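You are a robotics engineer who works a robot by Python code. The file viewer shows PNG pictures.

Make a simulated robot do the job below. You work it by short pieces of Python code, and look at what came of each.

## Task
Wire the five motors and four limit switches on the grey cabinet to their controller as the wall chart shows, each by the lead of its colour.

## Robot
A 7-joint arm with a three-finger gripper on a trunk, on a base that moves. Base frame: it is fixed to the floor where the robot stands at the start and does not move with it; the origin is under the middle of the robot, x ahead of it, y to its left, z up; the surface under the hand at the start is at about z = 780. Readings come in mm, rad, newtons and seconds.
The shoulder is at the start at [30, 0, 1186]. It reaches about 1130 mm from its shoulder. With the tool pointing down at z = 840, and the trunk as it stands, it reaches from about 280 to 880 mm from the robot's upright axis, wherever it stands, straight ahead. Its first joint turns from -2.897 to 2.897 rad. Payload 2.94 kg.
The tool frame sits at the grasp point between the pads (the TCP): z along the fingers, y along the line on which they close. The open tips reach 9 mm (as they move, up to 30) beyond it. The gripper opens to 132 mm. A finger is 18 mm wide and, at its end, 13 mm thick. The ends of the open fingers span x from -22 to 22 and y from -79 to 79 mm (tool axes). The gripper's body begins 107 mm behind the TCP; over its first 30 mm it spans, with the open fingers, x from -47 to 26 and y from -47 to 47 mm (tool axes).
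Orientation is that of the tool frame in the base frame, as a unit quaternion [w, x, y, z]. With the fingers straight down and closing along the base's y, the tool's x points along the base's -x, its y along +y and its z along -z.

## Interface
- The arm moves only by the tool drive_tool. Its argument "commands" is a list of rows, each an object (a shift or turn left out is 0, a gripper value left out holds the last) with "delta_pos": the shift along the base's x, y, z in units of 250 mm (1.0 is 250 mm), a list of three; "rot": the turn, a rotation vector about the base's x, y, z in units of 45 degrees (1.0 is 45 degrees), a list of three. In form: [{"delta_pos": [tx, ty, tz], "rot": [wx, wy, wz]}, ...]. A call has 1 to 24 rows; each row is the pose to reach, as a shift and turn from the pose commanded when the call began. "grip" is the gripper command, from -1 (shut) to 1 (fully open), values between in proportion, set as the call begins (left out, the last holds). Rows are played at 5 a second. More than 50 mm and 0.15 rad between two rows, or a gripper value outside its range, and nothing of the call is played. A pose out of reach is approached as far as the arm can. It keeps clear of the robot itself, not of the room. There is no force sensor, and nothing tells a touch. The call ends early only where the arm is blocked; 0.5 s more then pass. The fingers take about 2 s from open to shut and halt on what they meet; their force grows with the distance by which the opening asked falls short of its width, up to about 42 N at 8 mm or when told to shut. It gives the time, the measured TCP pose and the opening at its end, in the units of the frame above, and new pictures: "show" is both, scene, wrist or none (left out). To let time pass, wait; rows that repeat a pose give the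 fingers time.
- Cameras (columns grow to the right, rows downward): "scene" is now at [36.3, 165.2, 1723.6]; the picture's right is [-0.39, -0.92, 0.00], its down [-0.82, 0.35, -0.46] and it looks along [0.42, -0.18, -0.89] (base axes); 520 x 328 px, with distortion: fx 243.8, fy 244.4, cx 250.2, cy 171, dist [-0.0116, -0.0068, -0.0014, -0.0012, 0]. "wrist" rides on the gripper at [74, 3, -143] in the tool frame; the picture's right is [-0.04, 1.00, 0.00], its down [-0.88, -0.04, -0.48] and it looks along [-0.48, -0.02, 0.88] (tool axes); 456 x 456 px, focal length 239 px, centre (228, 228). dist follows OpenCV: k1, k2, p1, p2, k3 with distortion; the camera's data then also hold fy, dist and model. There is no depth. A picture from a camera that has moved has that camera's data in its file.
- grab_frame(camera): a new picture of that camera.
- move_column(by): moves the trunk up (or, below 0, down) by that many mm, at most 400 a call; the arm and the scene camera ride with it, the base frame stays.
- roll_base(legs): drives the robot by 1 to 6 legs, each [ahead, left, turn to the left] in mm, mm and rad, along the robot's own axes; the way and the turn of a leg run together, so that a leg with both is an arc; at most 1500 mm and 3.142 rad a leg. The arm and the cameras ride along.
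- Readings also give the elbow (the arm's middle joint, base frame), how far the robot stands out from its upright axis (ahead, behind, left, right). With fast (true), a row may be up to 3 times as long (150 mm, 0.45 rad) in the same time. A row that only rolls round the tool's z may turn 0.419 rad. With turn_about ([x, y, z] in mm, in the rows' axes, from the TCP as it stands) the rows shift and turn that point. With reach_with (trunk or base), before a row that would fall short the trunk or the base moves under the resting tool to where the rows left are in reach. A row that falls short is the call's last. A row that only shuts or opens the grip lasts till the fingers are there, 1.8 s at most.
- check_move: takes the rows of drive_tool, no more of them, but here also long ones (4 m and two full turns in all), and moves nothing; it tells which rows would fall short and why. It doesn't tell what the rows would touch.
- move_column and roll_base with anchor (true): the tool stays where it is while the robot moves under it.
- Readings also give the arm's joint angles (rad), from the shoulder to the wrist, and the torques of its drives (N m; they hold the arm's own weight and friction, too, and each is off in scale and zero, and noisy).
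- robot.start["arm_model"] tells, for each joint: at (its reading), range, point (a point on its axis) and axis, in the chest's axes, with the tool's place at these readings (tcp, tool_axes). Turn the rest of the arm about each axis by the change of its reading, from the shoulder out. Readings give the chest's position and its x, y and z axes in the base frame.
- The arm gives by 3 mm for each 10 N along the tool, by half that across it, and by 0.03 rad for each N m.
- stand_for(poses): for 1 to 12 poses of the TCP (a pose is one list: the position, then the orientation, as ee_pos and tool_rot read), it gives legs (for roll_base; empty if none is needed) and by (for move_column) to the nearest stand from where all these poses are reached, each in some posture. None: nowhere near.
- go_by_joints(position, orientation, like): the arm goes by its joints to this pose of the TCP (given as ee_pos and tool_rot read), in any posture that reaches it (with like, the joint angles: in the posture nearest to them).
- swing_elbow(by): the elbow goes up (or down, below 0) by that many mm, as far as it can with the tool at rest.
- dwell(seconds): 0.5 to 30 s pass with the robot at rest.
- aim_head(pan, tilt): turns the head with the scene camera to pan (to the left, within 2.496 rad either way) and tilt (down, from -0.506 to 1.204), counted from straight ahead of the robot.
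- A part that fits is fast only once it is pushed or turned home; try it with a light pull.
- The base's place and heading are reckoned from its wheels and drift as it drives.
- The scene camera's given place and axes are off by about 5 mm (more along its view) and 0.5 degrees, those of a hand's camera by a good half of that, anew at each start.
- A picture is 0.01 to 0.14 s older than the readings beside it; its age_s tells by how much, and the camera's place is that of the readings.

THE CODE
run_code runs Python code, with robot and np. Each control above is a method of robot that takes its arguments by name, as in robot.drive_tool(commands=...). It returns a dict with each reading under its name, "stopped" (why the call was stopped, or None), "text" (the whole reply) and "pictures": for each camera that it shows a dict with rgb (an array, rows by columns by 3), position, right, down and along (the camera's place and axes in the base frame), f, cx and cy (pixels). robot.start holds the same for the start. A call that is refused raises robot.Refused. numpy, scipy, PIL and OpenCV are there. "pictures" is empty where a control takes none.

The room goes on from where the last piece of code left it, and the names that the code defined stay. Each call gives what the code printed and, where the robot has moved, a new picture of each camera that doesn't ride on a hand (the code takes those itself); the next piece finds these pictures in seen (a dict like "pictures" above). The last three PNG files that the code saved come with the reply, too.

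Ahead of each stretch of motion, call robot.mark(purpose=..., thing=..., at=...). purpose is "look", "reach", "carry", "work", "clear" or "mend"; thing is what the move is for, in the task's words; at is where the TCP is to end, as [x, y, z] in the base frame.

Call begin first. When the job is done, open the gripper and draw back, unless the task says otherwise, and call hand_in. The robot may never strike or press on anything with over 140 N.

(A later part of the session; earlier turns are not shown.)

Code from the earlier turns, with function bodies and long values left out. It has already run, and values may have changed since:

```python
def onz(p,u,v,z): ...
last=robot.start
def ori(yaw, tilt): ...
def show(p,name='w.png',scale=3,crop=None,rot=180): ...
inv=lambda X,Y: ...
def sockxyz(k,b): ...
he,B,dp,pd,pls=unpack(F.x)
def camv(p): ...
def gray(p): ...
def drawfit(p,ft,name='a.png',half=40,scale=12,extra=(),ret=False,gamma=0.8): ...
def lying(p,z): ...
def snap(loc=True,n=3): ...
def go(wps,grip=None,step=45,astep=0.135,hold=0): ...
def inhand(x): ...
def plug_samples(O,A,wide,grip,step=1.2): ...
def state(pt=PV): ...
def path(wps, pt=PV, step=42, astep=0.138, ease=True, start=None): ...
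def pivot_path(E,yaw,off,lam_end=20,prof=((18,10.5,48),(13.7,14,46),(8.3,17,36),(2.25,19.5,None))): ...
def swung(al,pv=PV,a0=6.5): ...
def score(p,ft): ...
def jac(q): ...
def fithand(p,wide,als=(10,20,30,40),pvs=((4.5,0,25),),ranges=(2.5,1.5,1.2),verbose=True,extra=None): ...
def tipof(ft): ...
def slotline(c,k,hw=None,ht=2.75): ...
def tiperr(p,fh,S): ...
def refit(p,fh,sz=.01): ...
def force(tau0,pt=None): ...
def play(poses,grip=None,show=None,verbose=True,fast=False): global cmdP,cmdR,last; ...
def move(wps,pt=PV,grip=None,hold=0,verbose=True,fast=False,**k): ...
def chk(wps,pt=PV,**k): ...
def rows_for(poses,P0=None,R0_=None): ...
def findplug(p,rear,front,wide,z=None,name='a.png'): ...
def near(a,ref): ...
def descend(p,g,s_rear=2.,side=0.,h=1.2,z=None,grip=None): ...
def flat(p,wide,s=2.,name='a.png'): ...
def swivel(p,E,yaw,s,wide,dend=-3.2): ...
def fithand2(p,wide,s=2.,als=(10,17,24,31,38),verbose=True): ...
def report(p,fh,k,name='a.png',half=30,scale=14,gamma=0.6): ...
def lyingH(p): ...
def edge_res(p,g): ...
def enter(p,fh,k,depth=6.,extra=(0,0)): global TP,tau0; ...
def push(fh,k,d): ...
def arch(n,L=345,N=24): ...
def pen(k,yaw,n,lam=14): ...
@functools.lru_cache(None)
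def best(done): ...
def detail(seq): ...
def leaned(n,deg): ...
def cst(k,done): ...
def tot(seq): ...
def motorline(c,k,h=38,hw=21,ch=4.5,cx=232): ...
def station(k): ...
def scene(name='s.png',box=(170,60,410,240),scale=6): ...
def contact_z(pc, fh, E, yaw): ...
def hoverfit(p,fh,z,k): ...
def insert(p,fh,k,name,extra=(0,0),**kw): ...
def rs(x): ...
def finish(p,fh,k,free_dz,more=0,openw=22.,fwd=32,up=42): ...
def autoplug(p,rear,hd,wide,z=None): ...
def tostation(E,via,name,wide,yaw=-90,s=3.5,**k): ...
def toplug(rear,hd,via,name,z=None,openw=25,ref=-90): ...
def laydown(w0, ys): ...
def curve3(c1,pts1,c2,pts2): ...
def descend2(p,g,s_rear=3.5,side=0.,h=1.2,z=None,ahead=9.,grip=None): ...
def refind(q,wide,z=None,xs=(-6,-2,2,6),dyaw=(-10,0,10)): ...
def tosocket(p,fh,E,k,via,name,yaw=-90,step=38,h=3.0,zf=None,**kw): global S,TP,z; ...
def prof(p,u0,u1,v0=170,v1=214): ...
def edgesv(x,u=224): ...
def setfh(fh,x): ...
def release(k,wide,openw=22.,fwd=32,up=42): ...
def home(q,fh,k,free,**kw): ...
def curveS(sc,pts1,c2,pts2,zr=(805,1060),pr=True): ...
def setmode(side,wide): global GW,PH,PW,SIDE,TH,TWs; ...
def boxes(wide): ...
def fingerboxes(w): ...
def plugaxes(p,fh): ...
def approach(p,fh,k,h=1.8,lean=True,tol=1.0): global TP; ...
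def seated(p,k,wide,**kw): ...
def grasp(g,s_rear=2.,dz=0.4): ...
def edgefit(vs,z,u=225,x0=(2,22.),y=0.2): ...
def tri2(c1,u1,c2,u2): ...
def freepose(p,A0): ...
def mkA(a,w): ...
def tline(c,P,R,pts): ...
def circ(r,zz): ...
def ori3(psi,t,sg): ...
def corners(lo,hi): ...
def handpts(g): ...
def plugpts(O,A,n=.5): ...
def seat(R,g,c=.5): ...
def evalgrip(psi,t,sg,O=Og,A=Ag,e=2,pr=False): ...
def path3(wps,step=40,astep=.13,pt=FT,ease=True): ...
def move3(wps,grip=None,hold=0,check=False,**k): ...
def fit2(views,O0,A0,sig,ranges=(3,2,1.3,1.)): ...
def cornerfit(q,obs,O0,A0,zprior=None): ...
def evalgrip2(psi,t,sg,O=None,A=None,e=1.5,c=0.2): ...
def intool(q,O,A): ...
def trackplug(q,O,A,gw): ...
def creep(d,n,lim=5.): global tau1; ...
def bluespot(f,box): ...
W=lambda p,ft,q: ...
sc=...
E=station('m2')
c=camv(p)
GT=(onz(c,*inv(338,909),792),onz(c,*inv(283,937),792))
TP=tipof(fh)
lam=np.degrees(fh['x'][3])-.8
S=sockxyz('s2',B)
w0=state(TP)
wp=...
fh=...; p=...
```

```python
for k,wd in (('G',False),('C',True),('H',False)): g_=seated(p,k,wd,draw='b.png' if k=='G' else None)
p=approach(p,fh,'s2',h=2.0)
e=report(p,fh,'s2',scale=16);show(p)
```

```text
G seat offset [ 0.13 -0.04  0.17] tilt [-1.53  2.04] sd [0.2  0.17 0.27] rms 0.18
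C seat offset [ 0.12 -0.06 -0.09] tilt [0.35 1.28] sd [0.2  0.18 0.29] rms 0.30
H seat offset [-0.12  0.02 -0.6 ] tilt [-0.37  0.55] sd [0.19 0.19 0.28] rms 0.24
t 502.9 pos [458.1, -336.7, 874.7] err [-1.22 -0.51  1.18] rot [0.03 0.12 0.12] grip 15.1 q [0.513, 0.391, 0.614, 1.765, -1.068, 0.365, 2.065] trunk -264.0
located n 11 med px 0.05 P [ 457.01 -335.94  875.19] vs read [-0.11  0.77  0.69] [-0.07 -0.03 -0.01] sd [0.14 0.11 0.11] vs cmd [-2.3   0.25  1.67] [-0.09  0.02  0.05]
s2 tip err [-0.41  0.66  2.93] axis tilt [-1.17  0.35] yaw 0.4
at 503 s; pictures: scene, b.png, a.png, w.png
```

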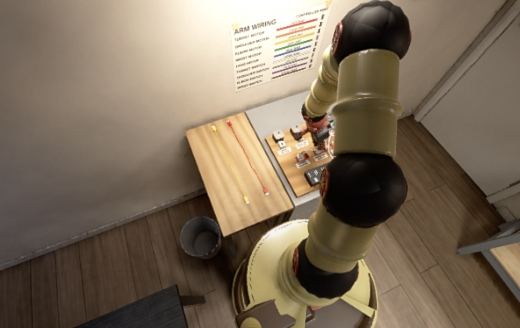

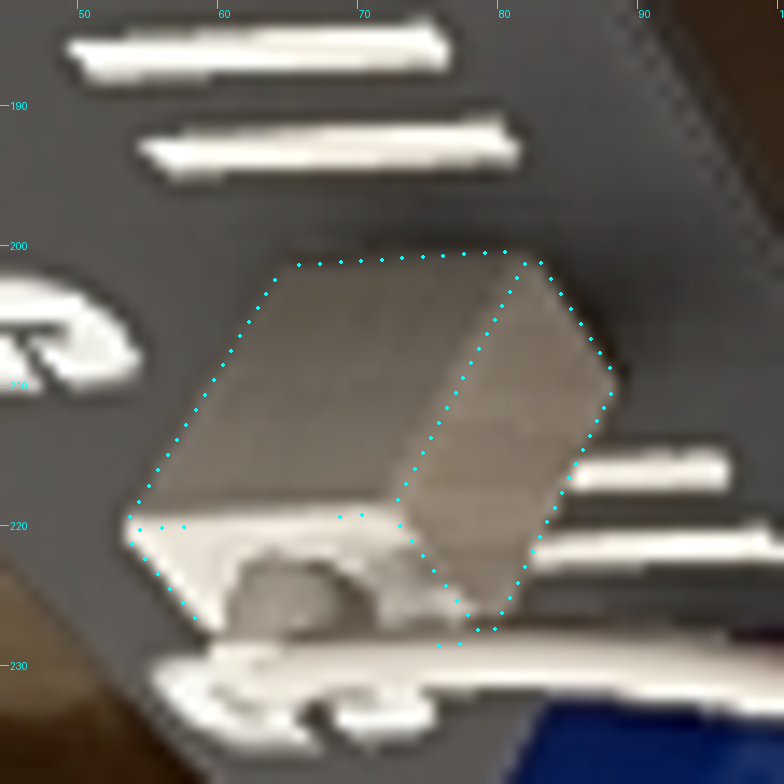

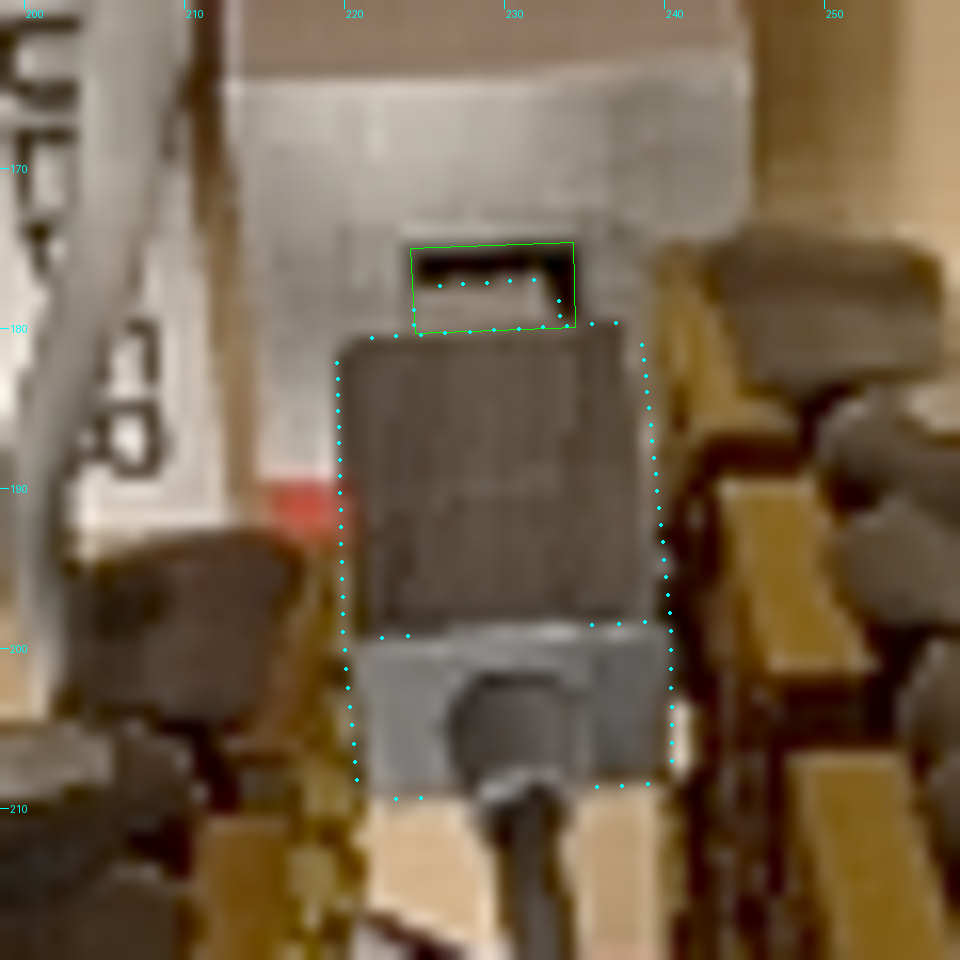

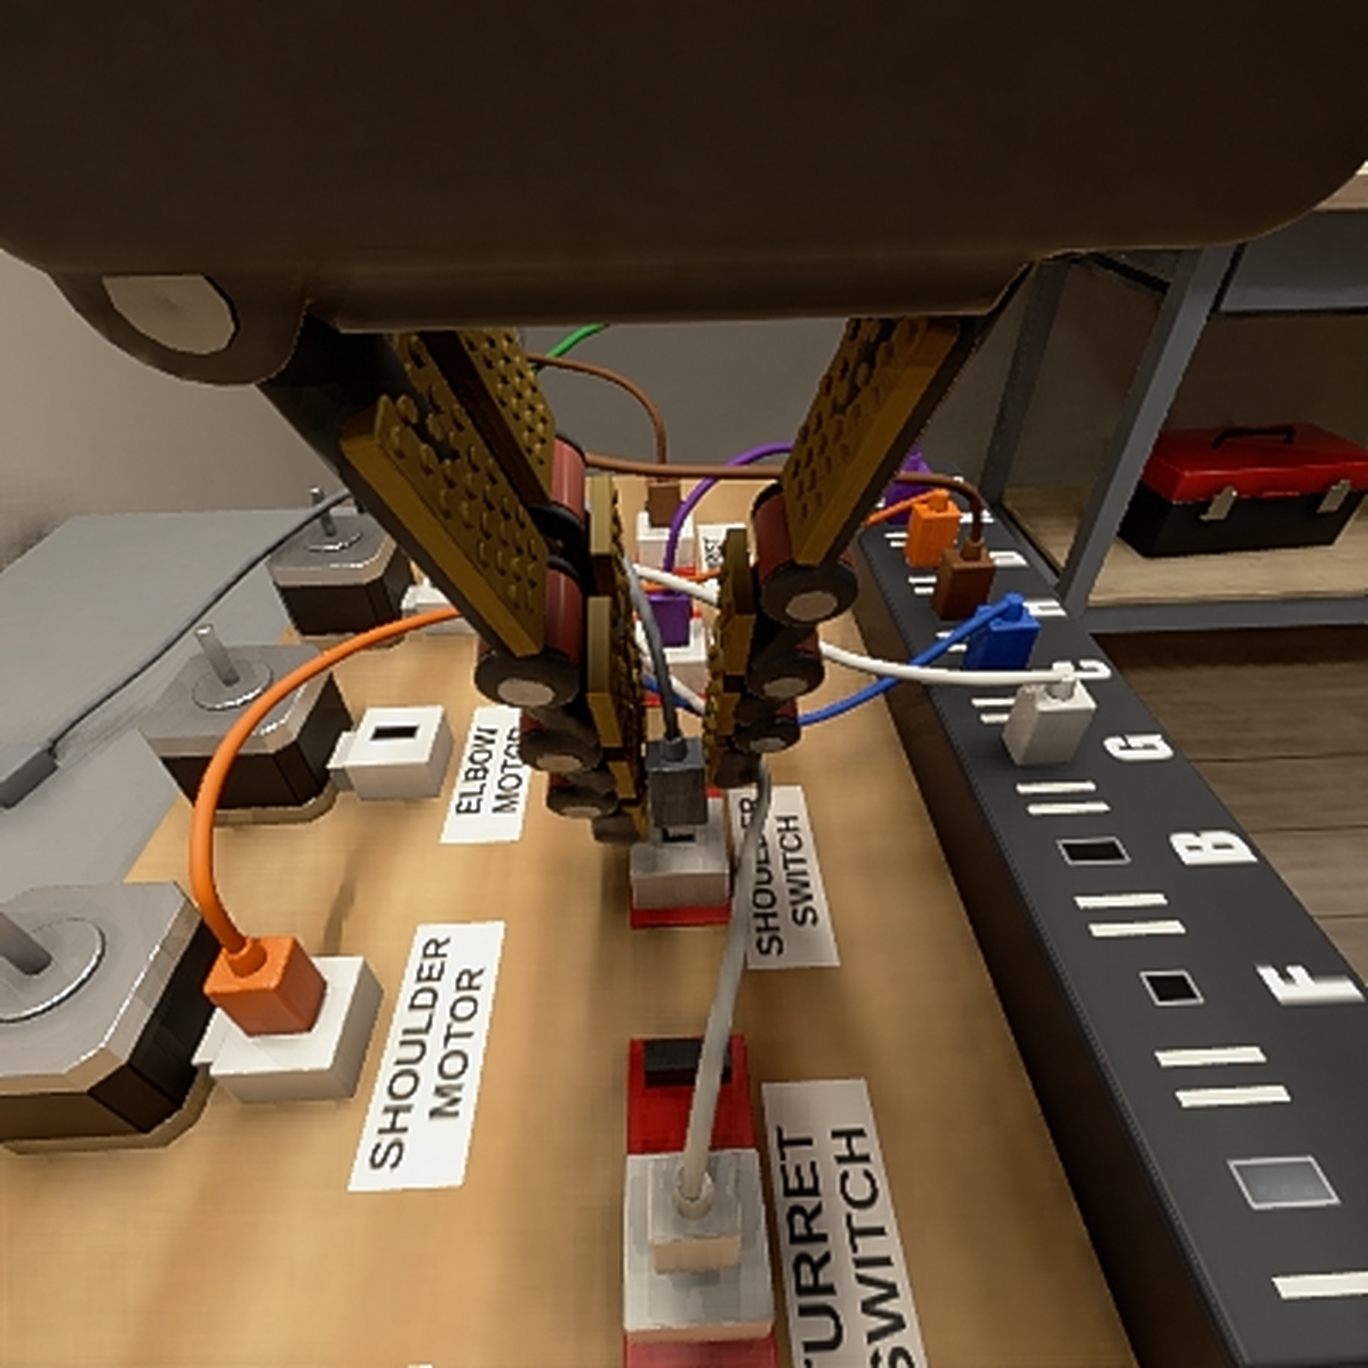

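```python
p,ok=insert(p,fh,'s2','grey plug into the shoulder switch',extra=(.1,0),openw=21,fwd=24,up=52)
print(ok)
```

```text
located n 11 med px 0.06 P [ 458.16 -336.67  869.19] vs read [0.74 1.19 0.98] [-0.03 -0.02  0.02] sd [0.13 0.1  0.1 ] vs cmd [-1.67  0.18  5.11] [-0.2   0.11 -0.09]
s2 tip err [ 0.65 -0.17 -3.05] axis tilt [-1.25  0.24] yaw 0.3
F [-1.46  1.4  10.7 ]
located n 11 med px 0.06 P [ 458.18 -336.29  864.71] vs read [0.37 0.08 0.38] [0.   0.05 0.01] sd [0.12 0.1  0.11] vs cmd [-1.65  0.56 11.3 ] [-0.55  0.18 -0.16]
s2 tip err [ 0.59 -0.1  -7.5 ] axis tilt [-1.32 -0.11] yaw 0.2
F [-4.45  1.33 22.82]
located n 11 med px 0.07 P [ 458.21 -336.54  864.79] vs read [ 0.66 -0.63  0.38] [-0.1  -0.08  0.04] sd [0.13 0.1  0.11] vs cmd [-1.61  0.31  0.26] [-0.15  0.19 -0.14]
s2 tip err [ 0.62 -0.   -7.46] axis tilt [-1.33  0.29] yaw 0.2
F [-0.99 -1.02 -1.91]
t 508.8 pos [457.4, -304.6, 916.8] err [-2.37  0.25  0.77] rot [-0.05  0.17 -0.05] grip 21.1 q [0.456, 0.307, 0.567, 1.847, -0.939, 0.412, 1.984] trunk -270.0
located n 19 med px 0.10 P [ 457.56 -304.79  918.19] vs read [ 0.01 -0.33  1.01] [-0.12  0.02  0.01] sd [0.2  0.15 0.16] vs cmd [-2.21  0.07  2.16] [-0.09  0.19 -0.04]
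s2 seat offset [ 0.25 -0.02  0.49] tilt [0.43 1.77] sd [0.18 0.2  0.44] rms 0.21
True
at 509 s; pictures: scene, a.png, b.png, w.png
```

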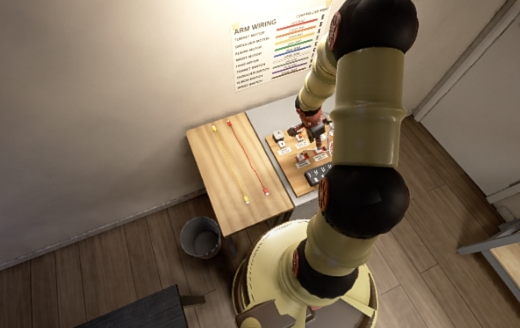

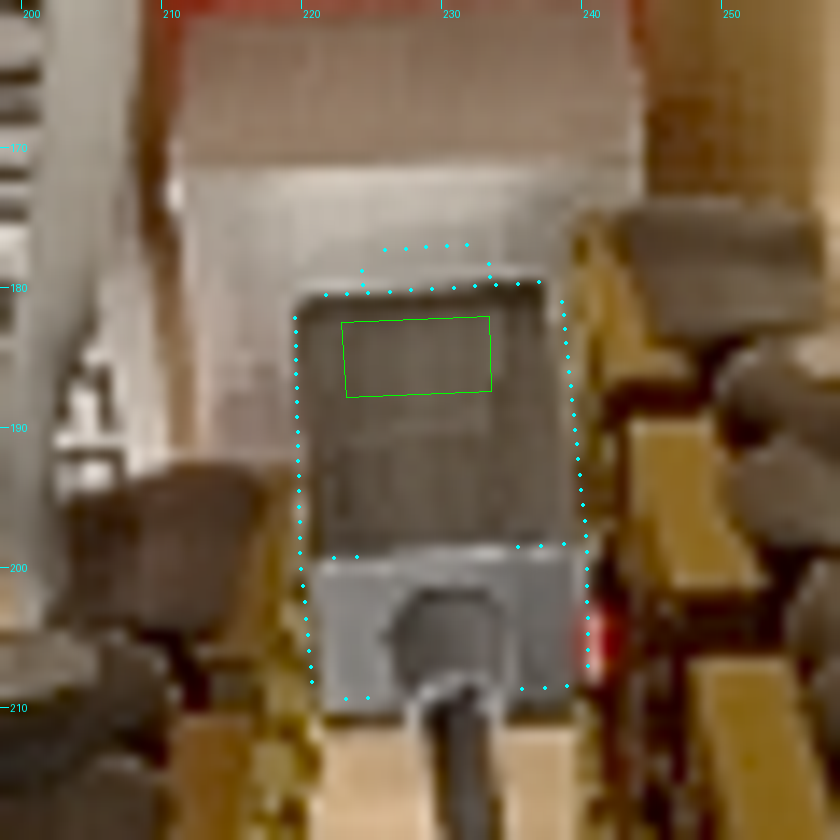

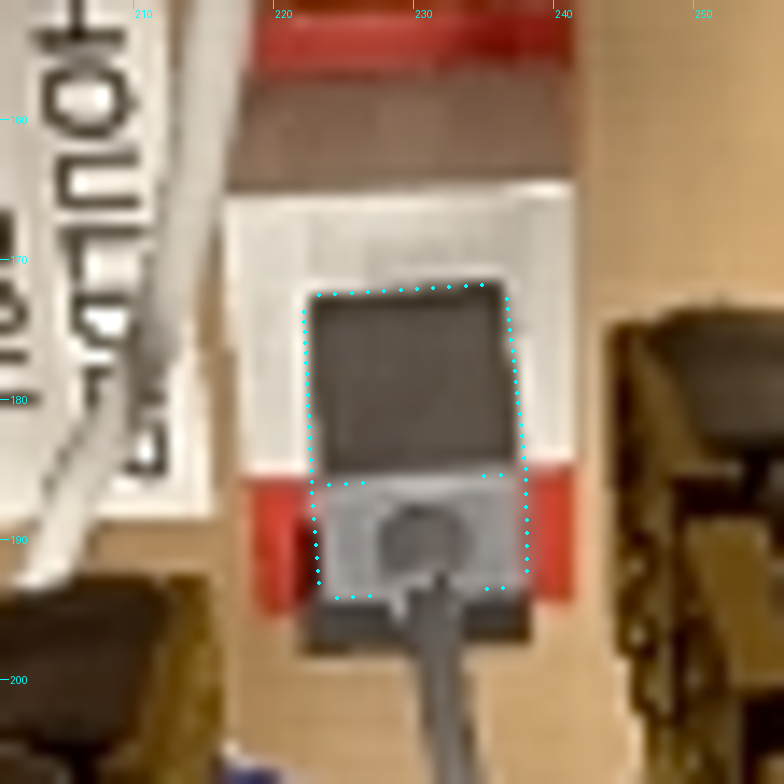

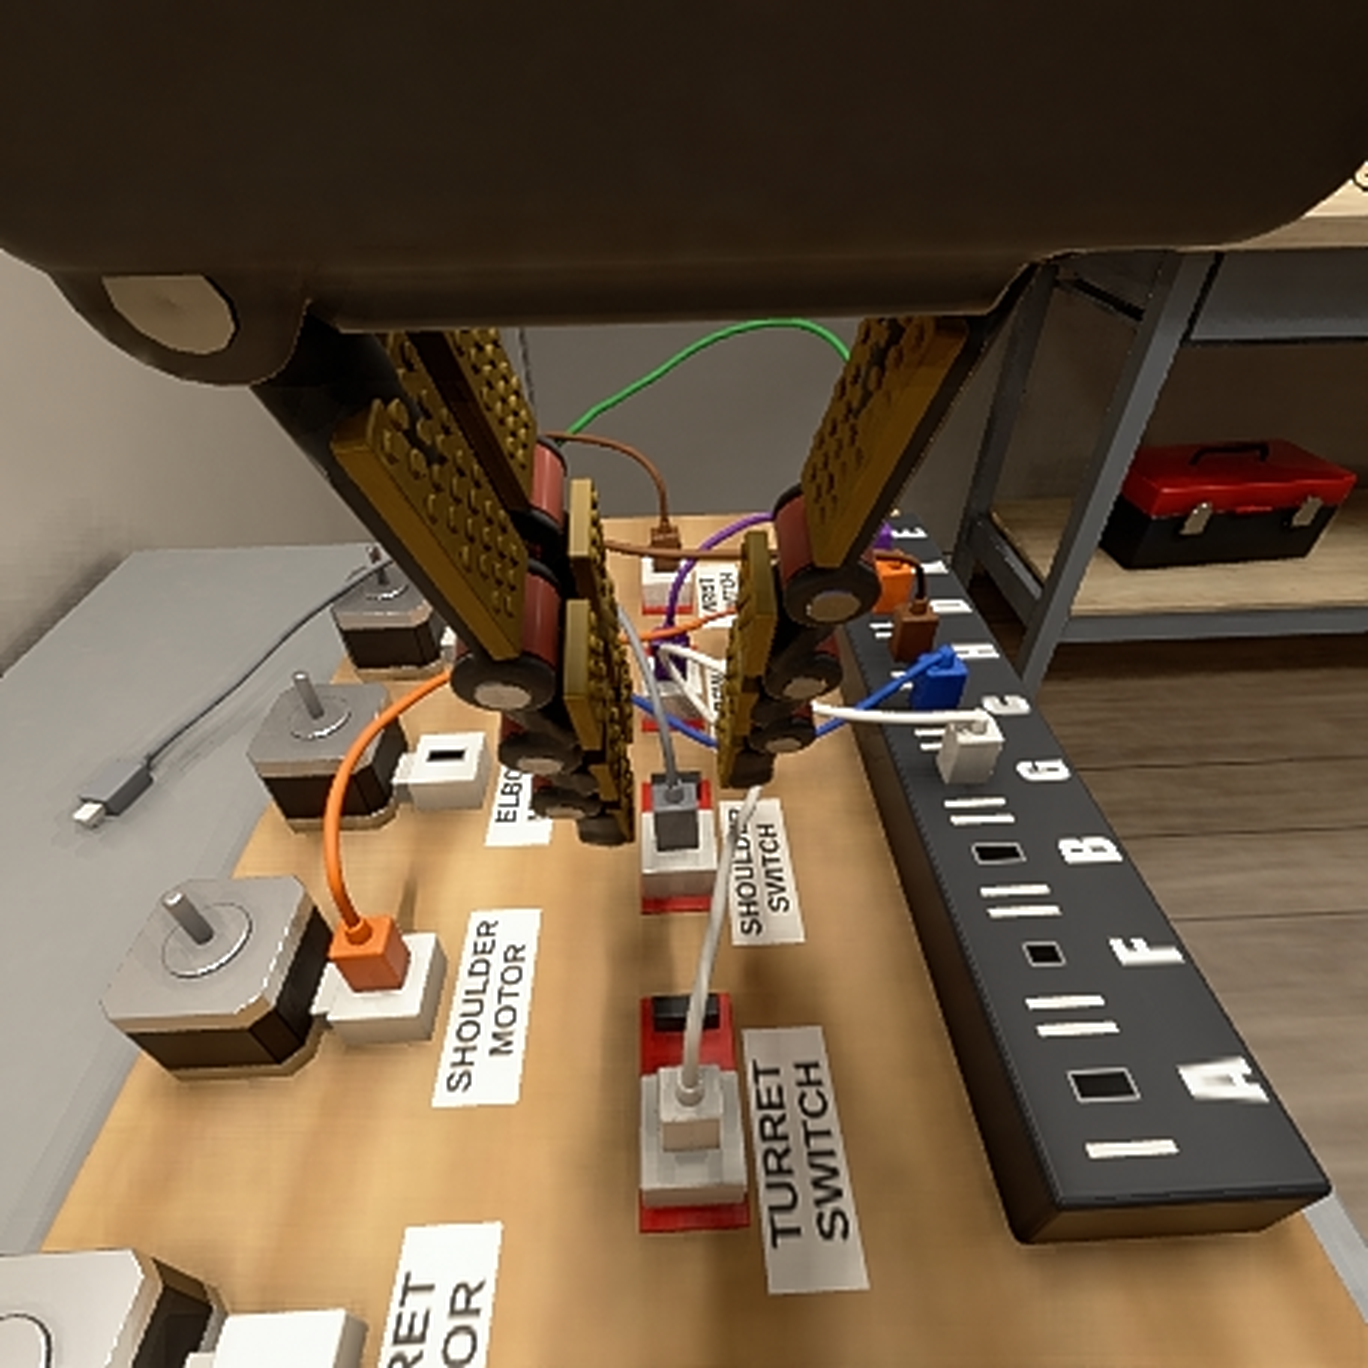

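```python
c=camv(p);a_,b_=onz(c,*inv(130,760),792),onz(c,*inv(92,793),792);print(a_,b_)
rear=(a_[:2]+GT[0][:2])/2;hd=56
p=toplug(rear,hd,[(500,-298,912,-95,14),(605,-322,915,-108,6),(684,-378,865,-121,0)],'free grey plug',ref=-90)
g=autoplug(p,rear,hd,False)
```

```text
[ 702.53 -420.68  792.  ] [ 708.28 -401.46  792.  ]
10 rows: every row is in reach
t 511.2 pos [701.8, -408.9, 844.6] err [0.33 0.9  1.4 ] rot [0.   0.   0.21] grip 25.1 q [0.55, 1.114, 0.129, 0.983, 0.002, 0.909, 1.611] trunk -270.0
no board patches; P [ 701.56 -408.93  845.11] vs cmd [0.09 0.87 1.91]
plug rear [ 700.77 -418.37] heading 69.9 dz 0.0 rms 0.35 77
at 511 s; pictures: scene, w.png, a.png
```

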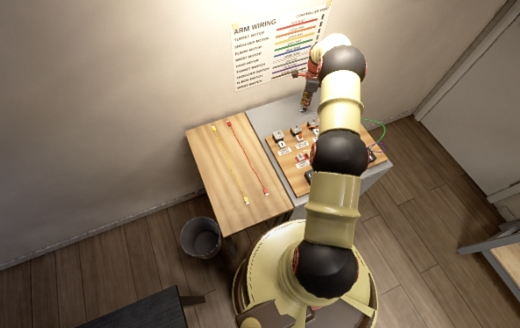

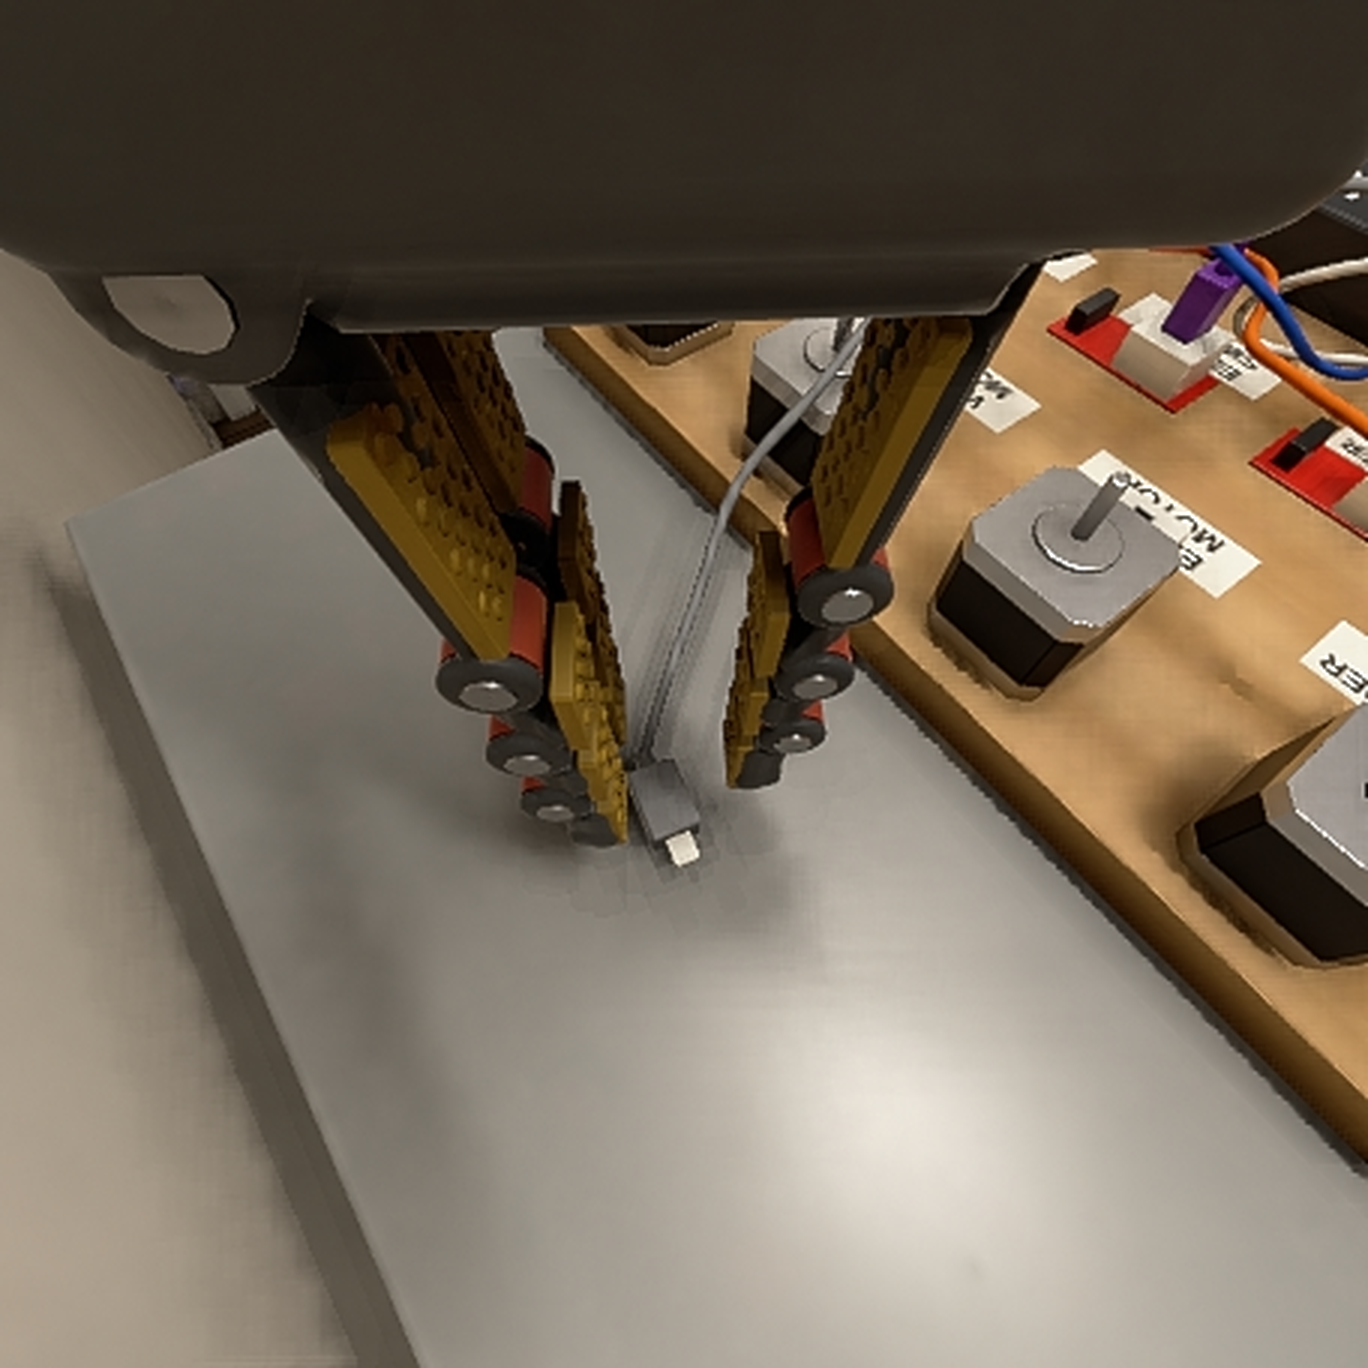

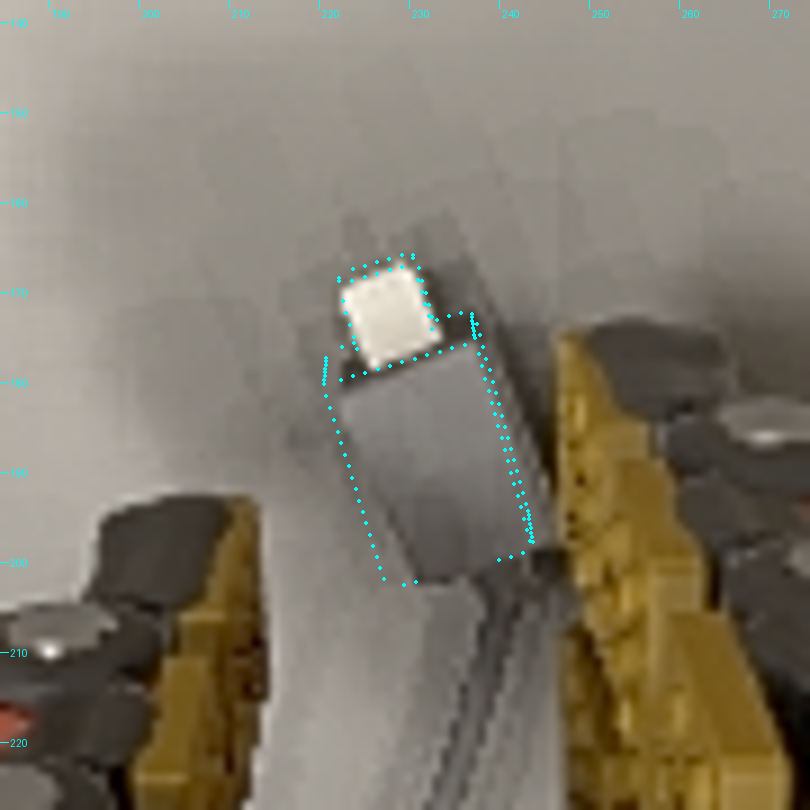

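```python
g=findplug(p,(651,766),(674,828),False)
if 73<np.degrees(g['x'][2])<84:
    p,g=descend(p,g,3.5,0,1.6)
```

```text
plug rear [ 703.63 -420.02] heading 77.0 dz 0.1 rms 0.28
t 512.6 pos [701.5, -424.8, 811.8] err [-1.25 -0.5   0.91] rot [-0.02 -0.16 -0.21] grip 25.1 q [0.565, 1.194, 0.122, 0.909, 0.003, 0.909, 1.234] trunk -270.0
no board patches; P [ 701.69 -425.67  811.53] vs cmd [-1.06 -1.37  0.64]
in tool [ 4.06 -0.8  25.2 ] yaw err -0.9 rms 0.21 tip height 0.3 [-0.49, -43.49, -25.59, -10.39, 0.01, 0.01, -0.03]
at 513 s; pictures: scene, a.png, b.png
```

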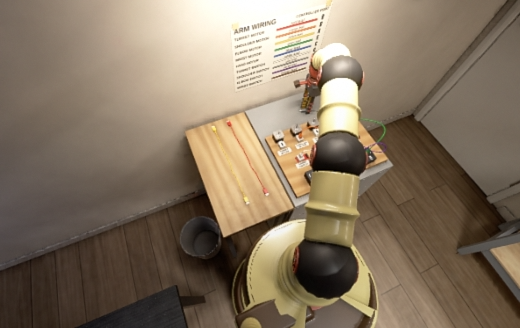

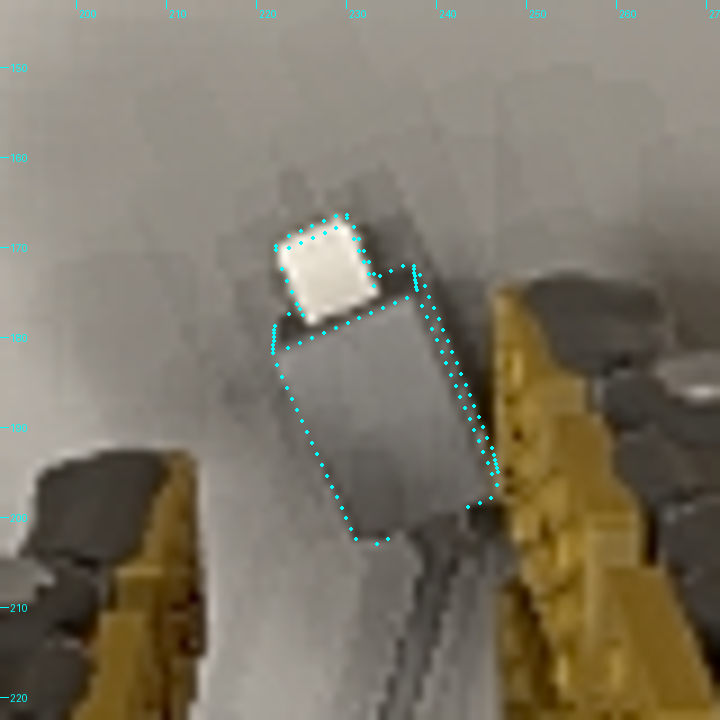

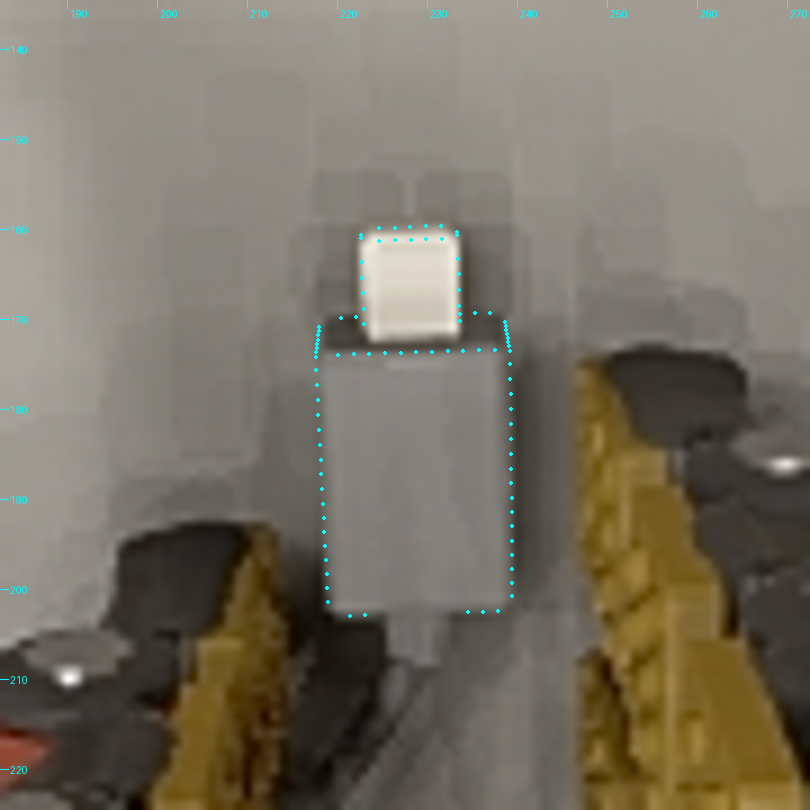

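```python
grasp(g,3.5,dz=1.0)
if 13.5<last['grip_width']<16.5:
    E=station('m2');w0=state();Ey=E[1]
    p,fh=tostation(E,[w0+[-5,4,38,0,0],(662,-378,895,-98,14),(615,Ey-28,912,-93,36)],'free grey plug',False)
```

```text
t 513.8 pos [702.1, -424.7, 812.4] err [ 0.13 -0.58  0.51] rot [0.09 0.07 0.36] grip 15.3 q [0.565, 1.19, 0.122, 0.911, 0.003, 0.909, 1.225] trunk -270.0
10 rows: every row is in reach
t 516.5 pos [589.1, -331.4, 873.4] err [-1.22 -0.08  1.46] rot [-0.13  0.29  0.05] grip 15.3 q [0.234, 0.66, 0.6, 1.461, -1.415, 0.822, 2.571] trunk -270.0
located n 2 med px 0.03 P [ 589.55 -330.77  874.01] vs read [0.91 0.37 0.55] [-0.   -0.    0.03] sd [0.31 0.33 0.39] vs cmd [-0.77  0.54  2.07] [-0.09  0.23  0.09]
in hand [ 4.08  0.51 24.83] 91.5 rms 0.39
pivot at [  0.67 -26.49  11.09]
at 516 s; pictures: scene, w.png, a.png
```

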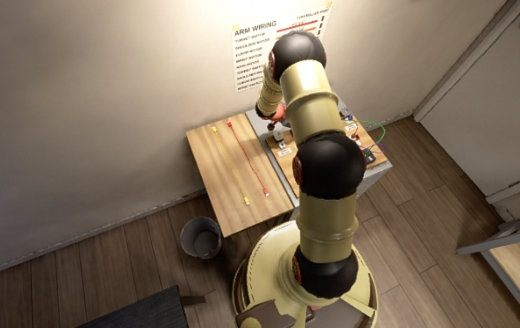

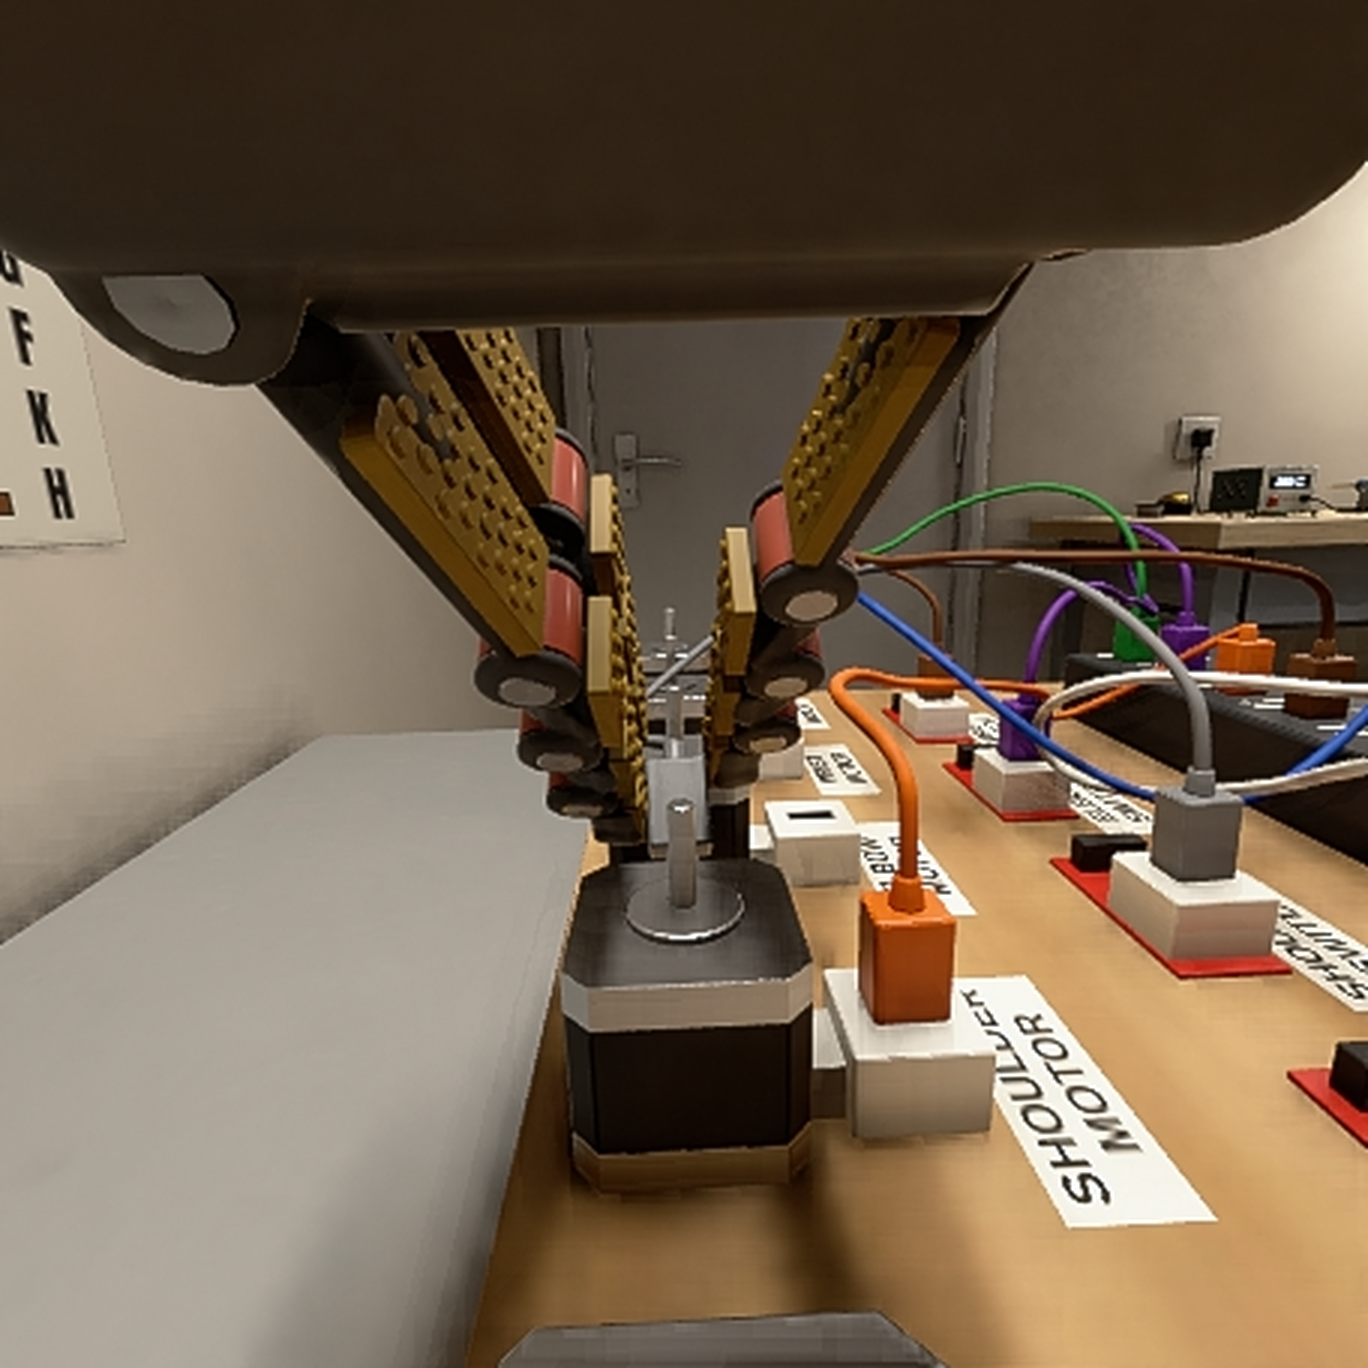

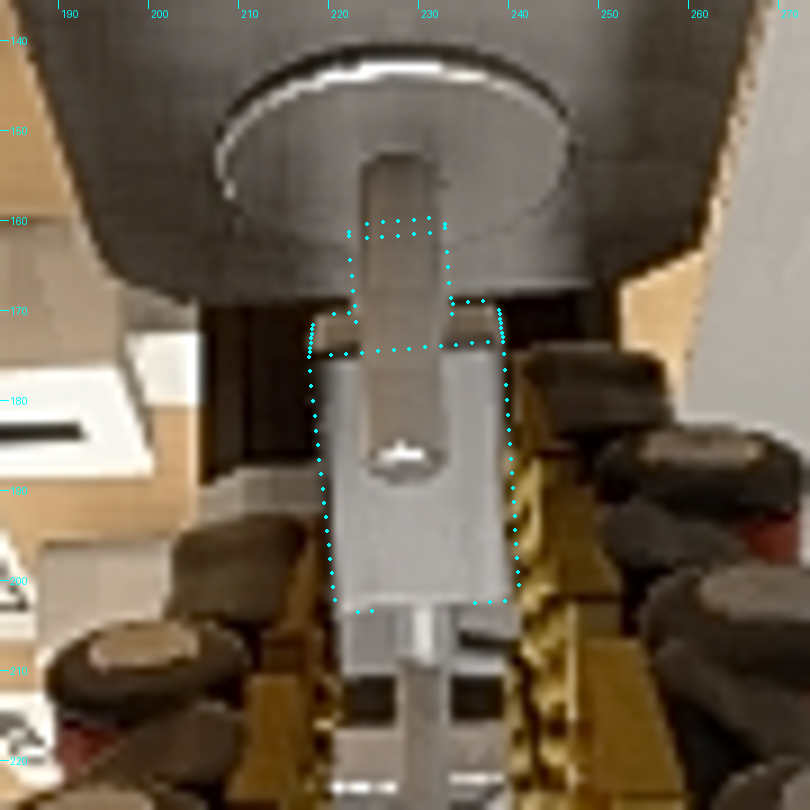

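```python
robot.mark(purpose='work',thing='free grey plug',at=list(E+[0,0,50]))
p,fh=swivel(p,E,-90,4.0,False,-3.0)
prof(p,222,225,172,212);print(edgesv(fh['x'],223.5))
```

```text
t 519.2 pos [588.5, -315.3, 887.1] err [-0.32 -1.77  1.35] rot [-0.36  0.26 -0.38] grip 15.3 q [0.377, 0.639, 0.375, 1.58, -0.714, 0.522, 1.822] trunk -276.0
located n 2 med px 0.09 P [ 588.4  -315.03  887.32] vs read [-0.14  0.28  0.38] [-0.    0.03  0.  ] sd [0.49 0.53 1.02] vs cmd [-0.42 -1.5   1.57] [-0.33  0.25 -0.38]
in hand [ 2.02  0.13 22.42] alpha 21.7 rms 0.24 [0.81 0.19 0.61 0.33]
tongue top root/tip (back,up) [(np.float64(-0.1), np.float64(2.2)), (np.float64(-0.3), np.float64(-5.4))]
172 [83 77 70] | 173 [110 104  97] | 174 [102  96  90] | 175 [91 85 78] | 176 [84 78 72] | 177 [75 70 64] | 178 [59 55 49] | 179 [51 46 41] | 180 [35 30 27] | 181 [5 1 0] | 182 [9 6 3] | 183 [10  6  4] | 184 [10  6  4] | 185 [10  7  4] | 186 [13 10  6] | 187 [16 11  8] | 188 [18 12  9] | 189 [18 13  9] | 190 [18 13  8] | 191 [21 14 11] | 192 [18 12  8] | 193 [18 12  8] | 194 [18 13 10] | 195 [19 14 10] | 196 [19 14  9] | 197 [16 12  7] | 198 [32 28 24] | 199 [112 108 104] | 200 [89 85 82] | 201 [89 85 82] | 202 [92 88 86] | 203 [93 90 86] | 204 [94 91 88] | 205 [95 92 88] | 206 [99 95 92] | 207 [100  98  94] | 208 [105 101  98] | 209 [109 105 101] | 210 [25 18 14] | 211 [20 10  5] | 
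[177.03 179.84 199.09 209.57]
at 519 s; pictures: scene, a.png
```

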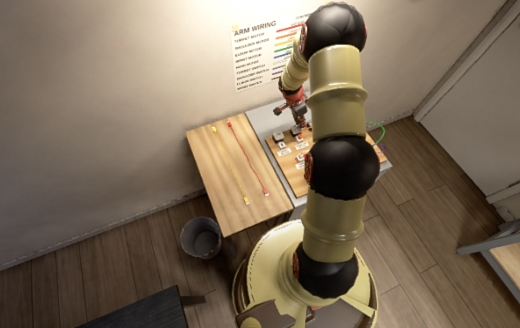

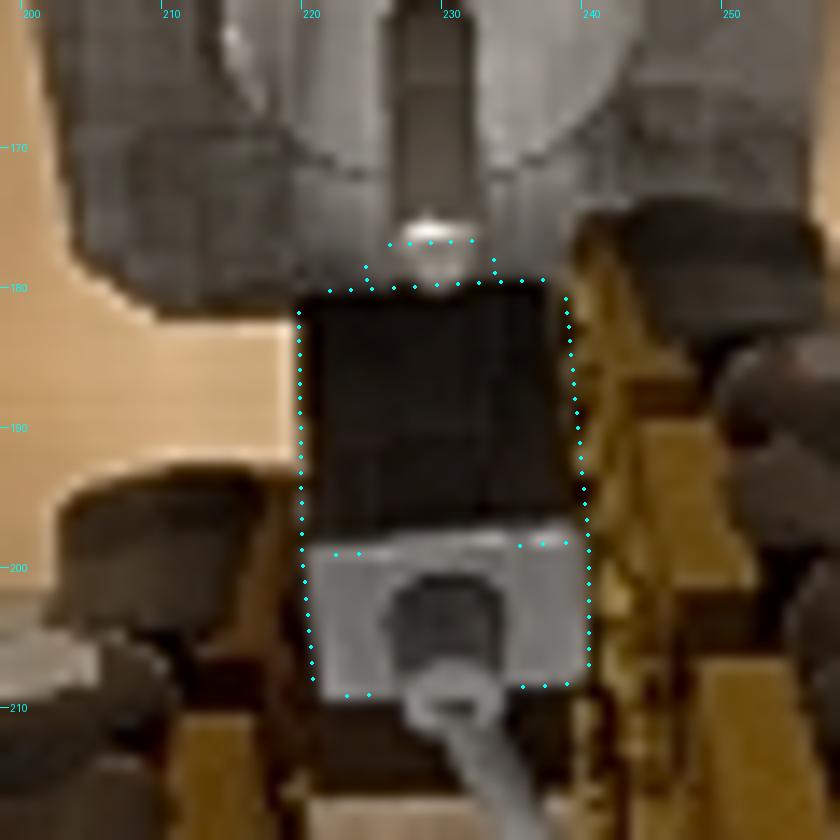

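```python
fh=setfh(fh,[2.1,.13,22.4,np.radians(21),0,0])
p,fh=tosocket(p,fh,E,'F',[(588,-325,930),(562,-292,1065),(455,-258,1055),(372,-280,960)],'free grey plug',yaw=-90,zf=22.4,step=38)
sc=scene('s.png',(270,100,390,200),9)
```

```text
16 rows: every row is in reach
t 523.2 pos [357.2, -278.6, 892.8] err [-0.41  2.07  1.25] rot [-0.03 -0.15  0.01] grip 15.3 q [0.527, 0.054, 0.897, 1.906, -1.253, 0.314, 2.255] trunk -276.0
located n 14 med px 0.14 P [ 356.79 -279.95  893.91] vs read [-0.39 -0.83  0.97] [ 0.09  0.13 -0.03] sd [0.14 0.17 0.3 ] vs cmd [-0.82  0.73  2.36] [ 0.12  0.02 -0.05]
[(19.0, 2.5, 2.14), (19.1, 2.4, 2.14), (19.2, 2.4, 2.17), (19.2, 2.4, 2.19), (21.1, 1.9, 2.0)] -> [ 2.41  0.1  22.4 ] 19.2
F tip err [-0.61  0.22  5.25] axis tilt [-1.46 -0.63] yaw 0.1
at 523 s; pictures: scene, w.png, a.png, s.png
```

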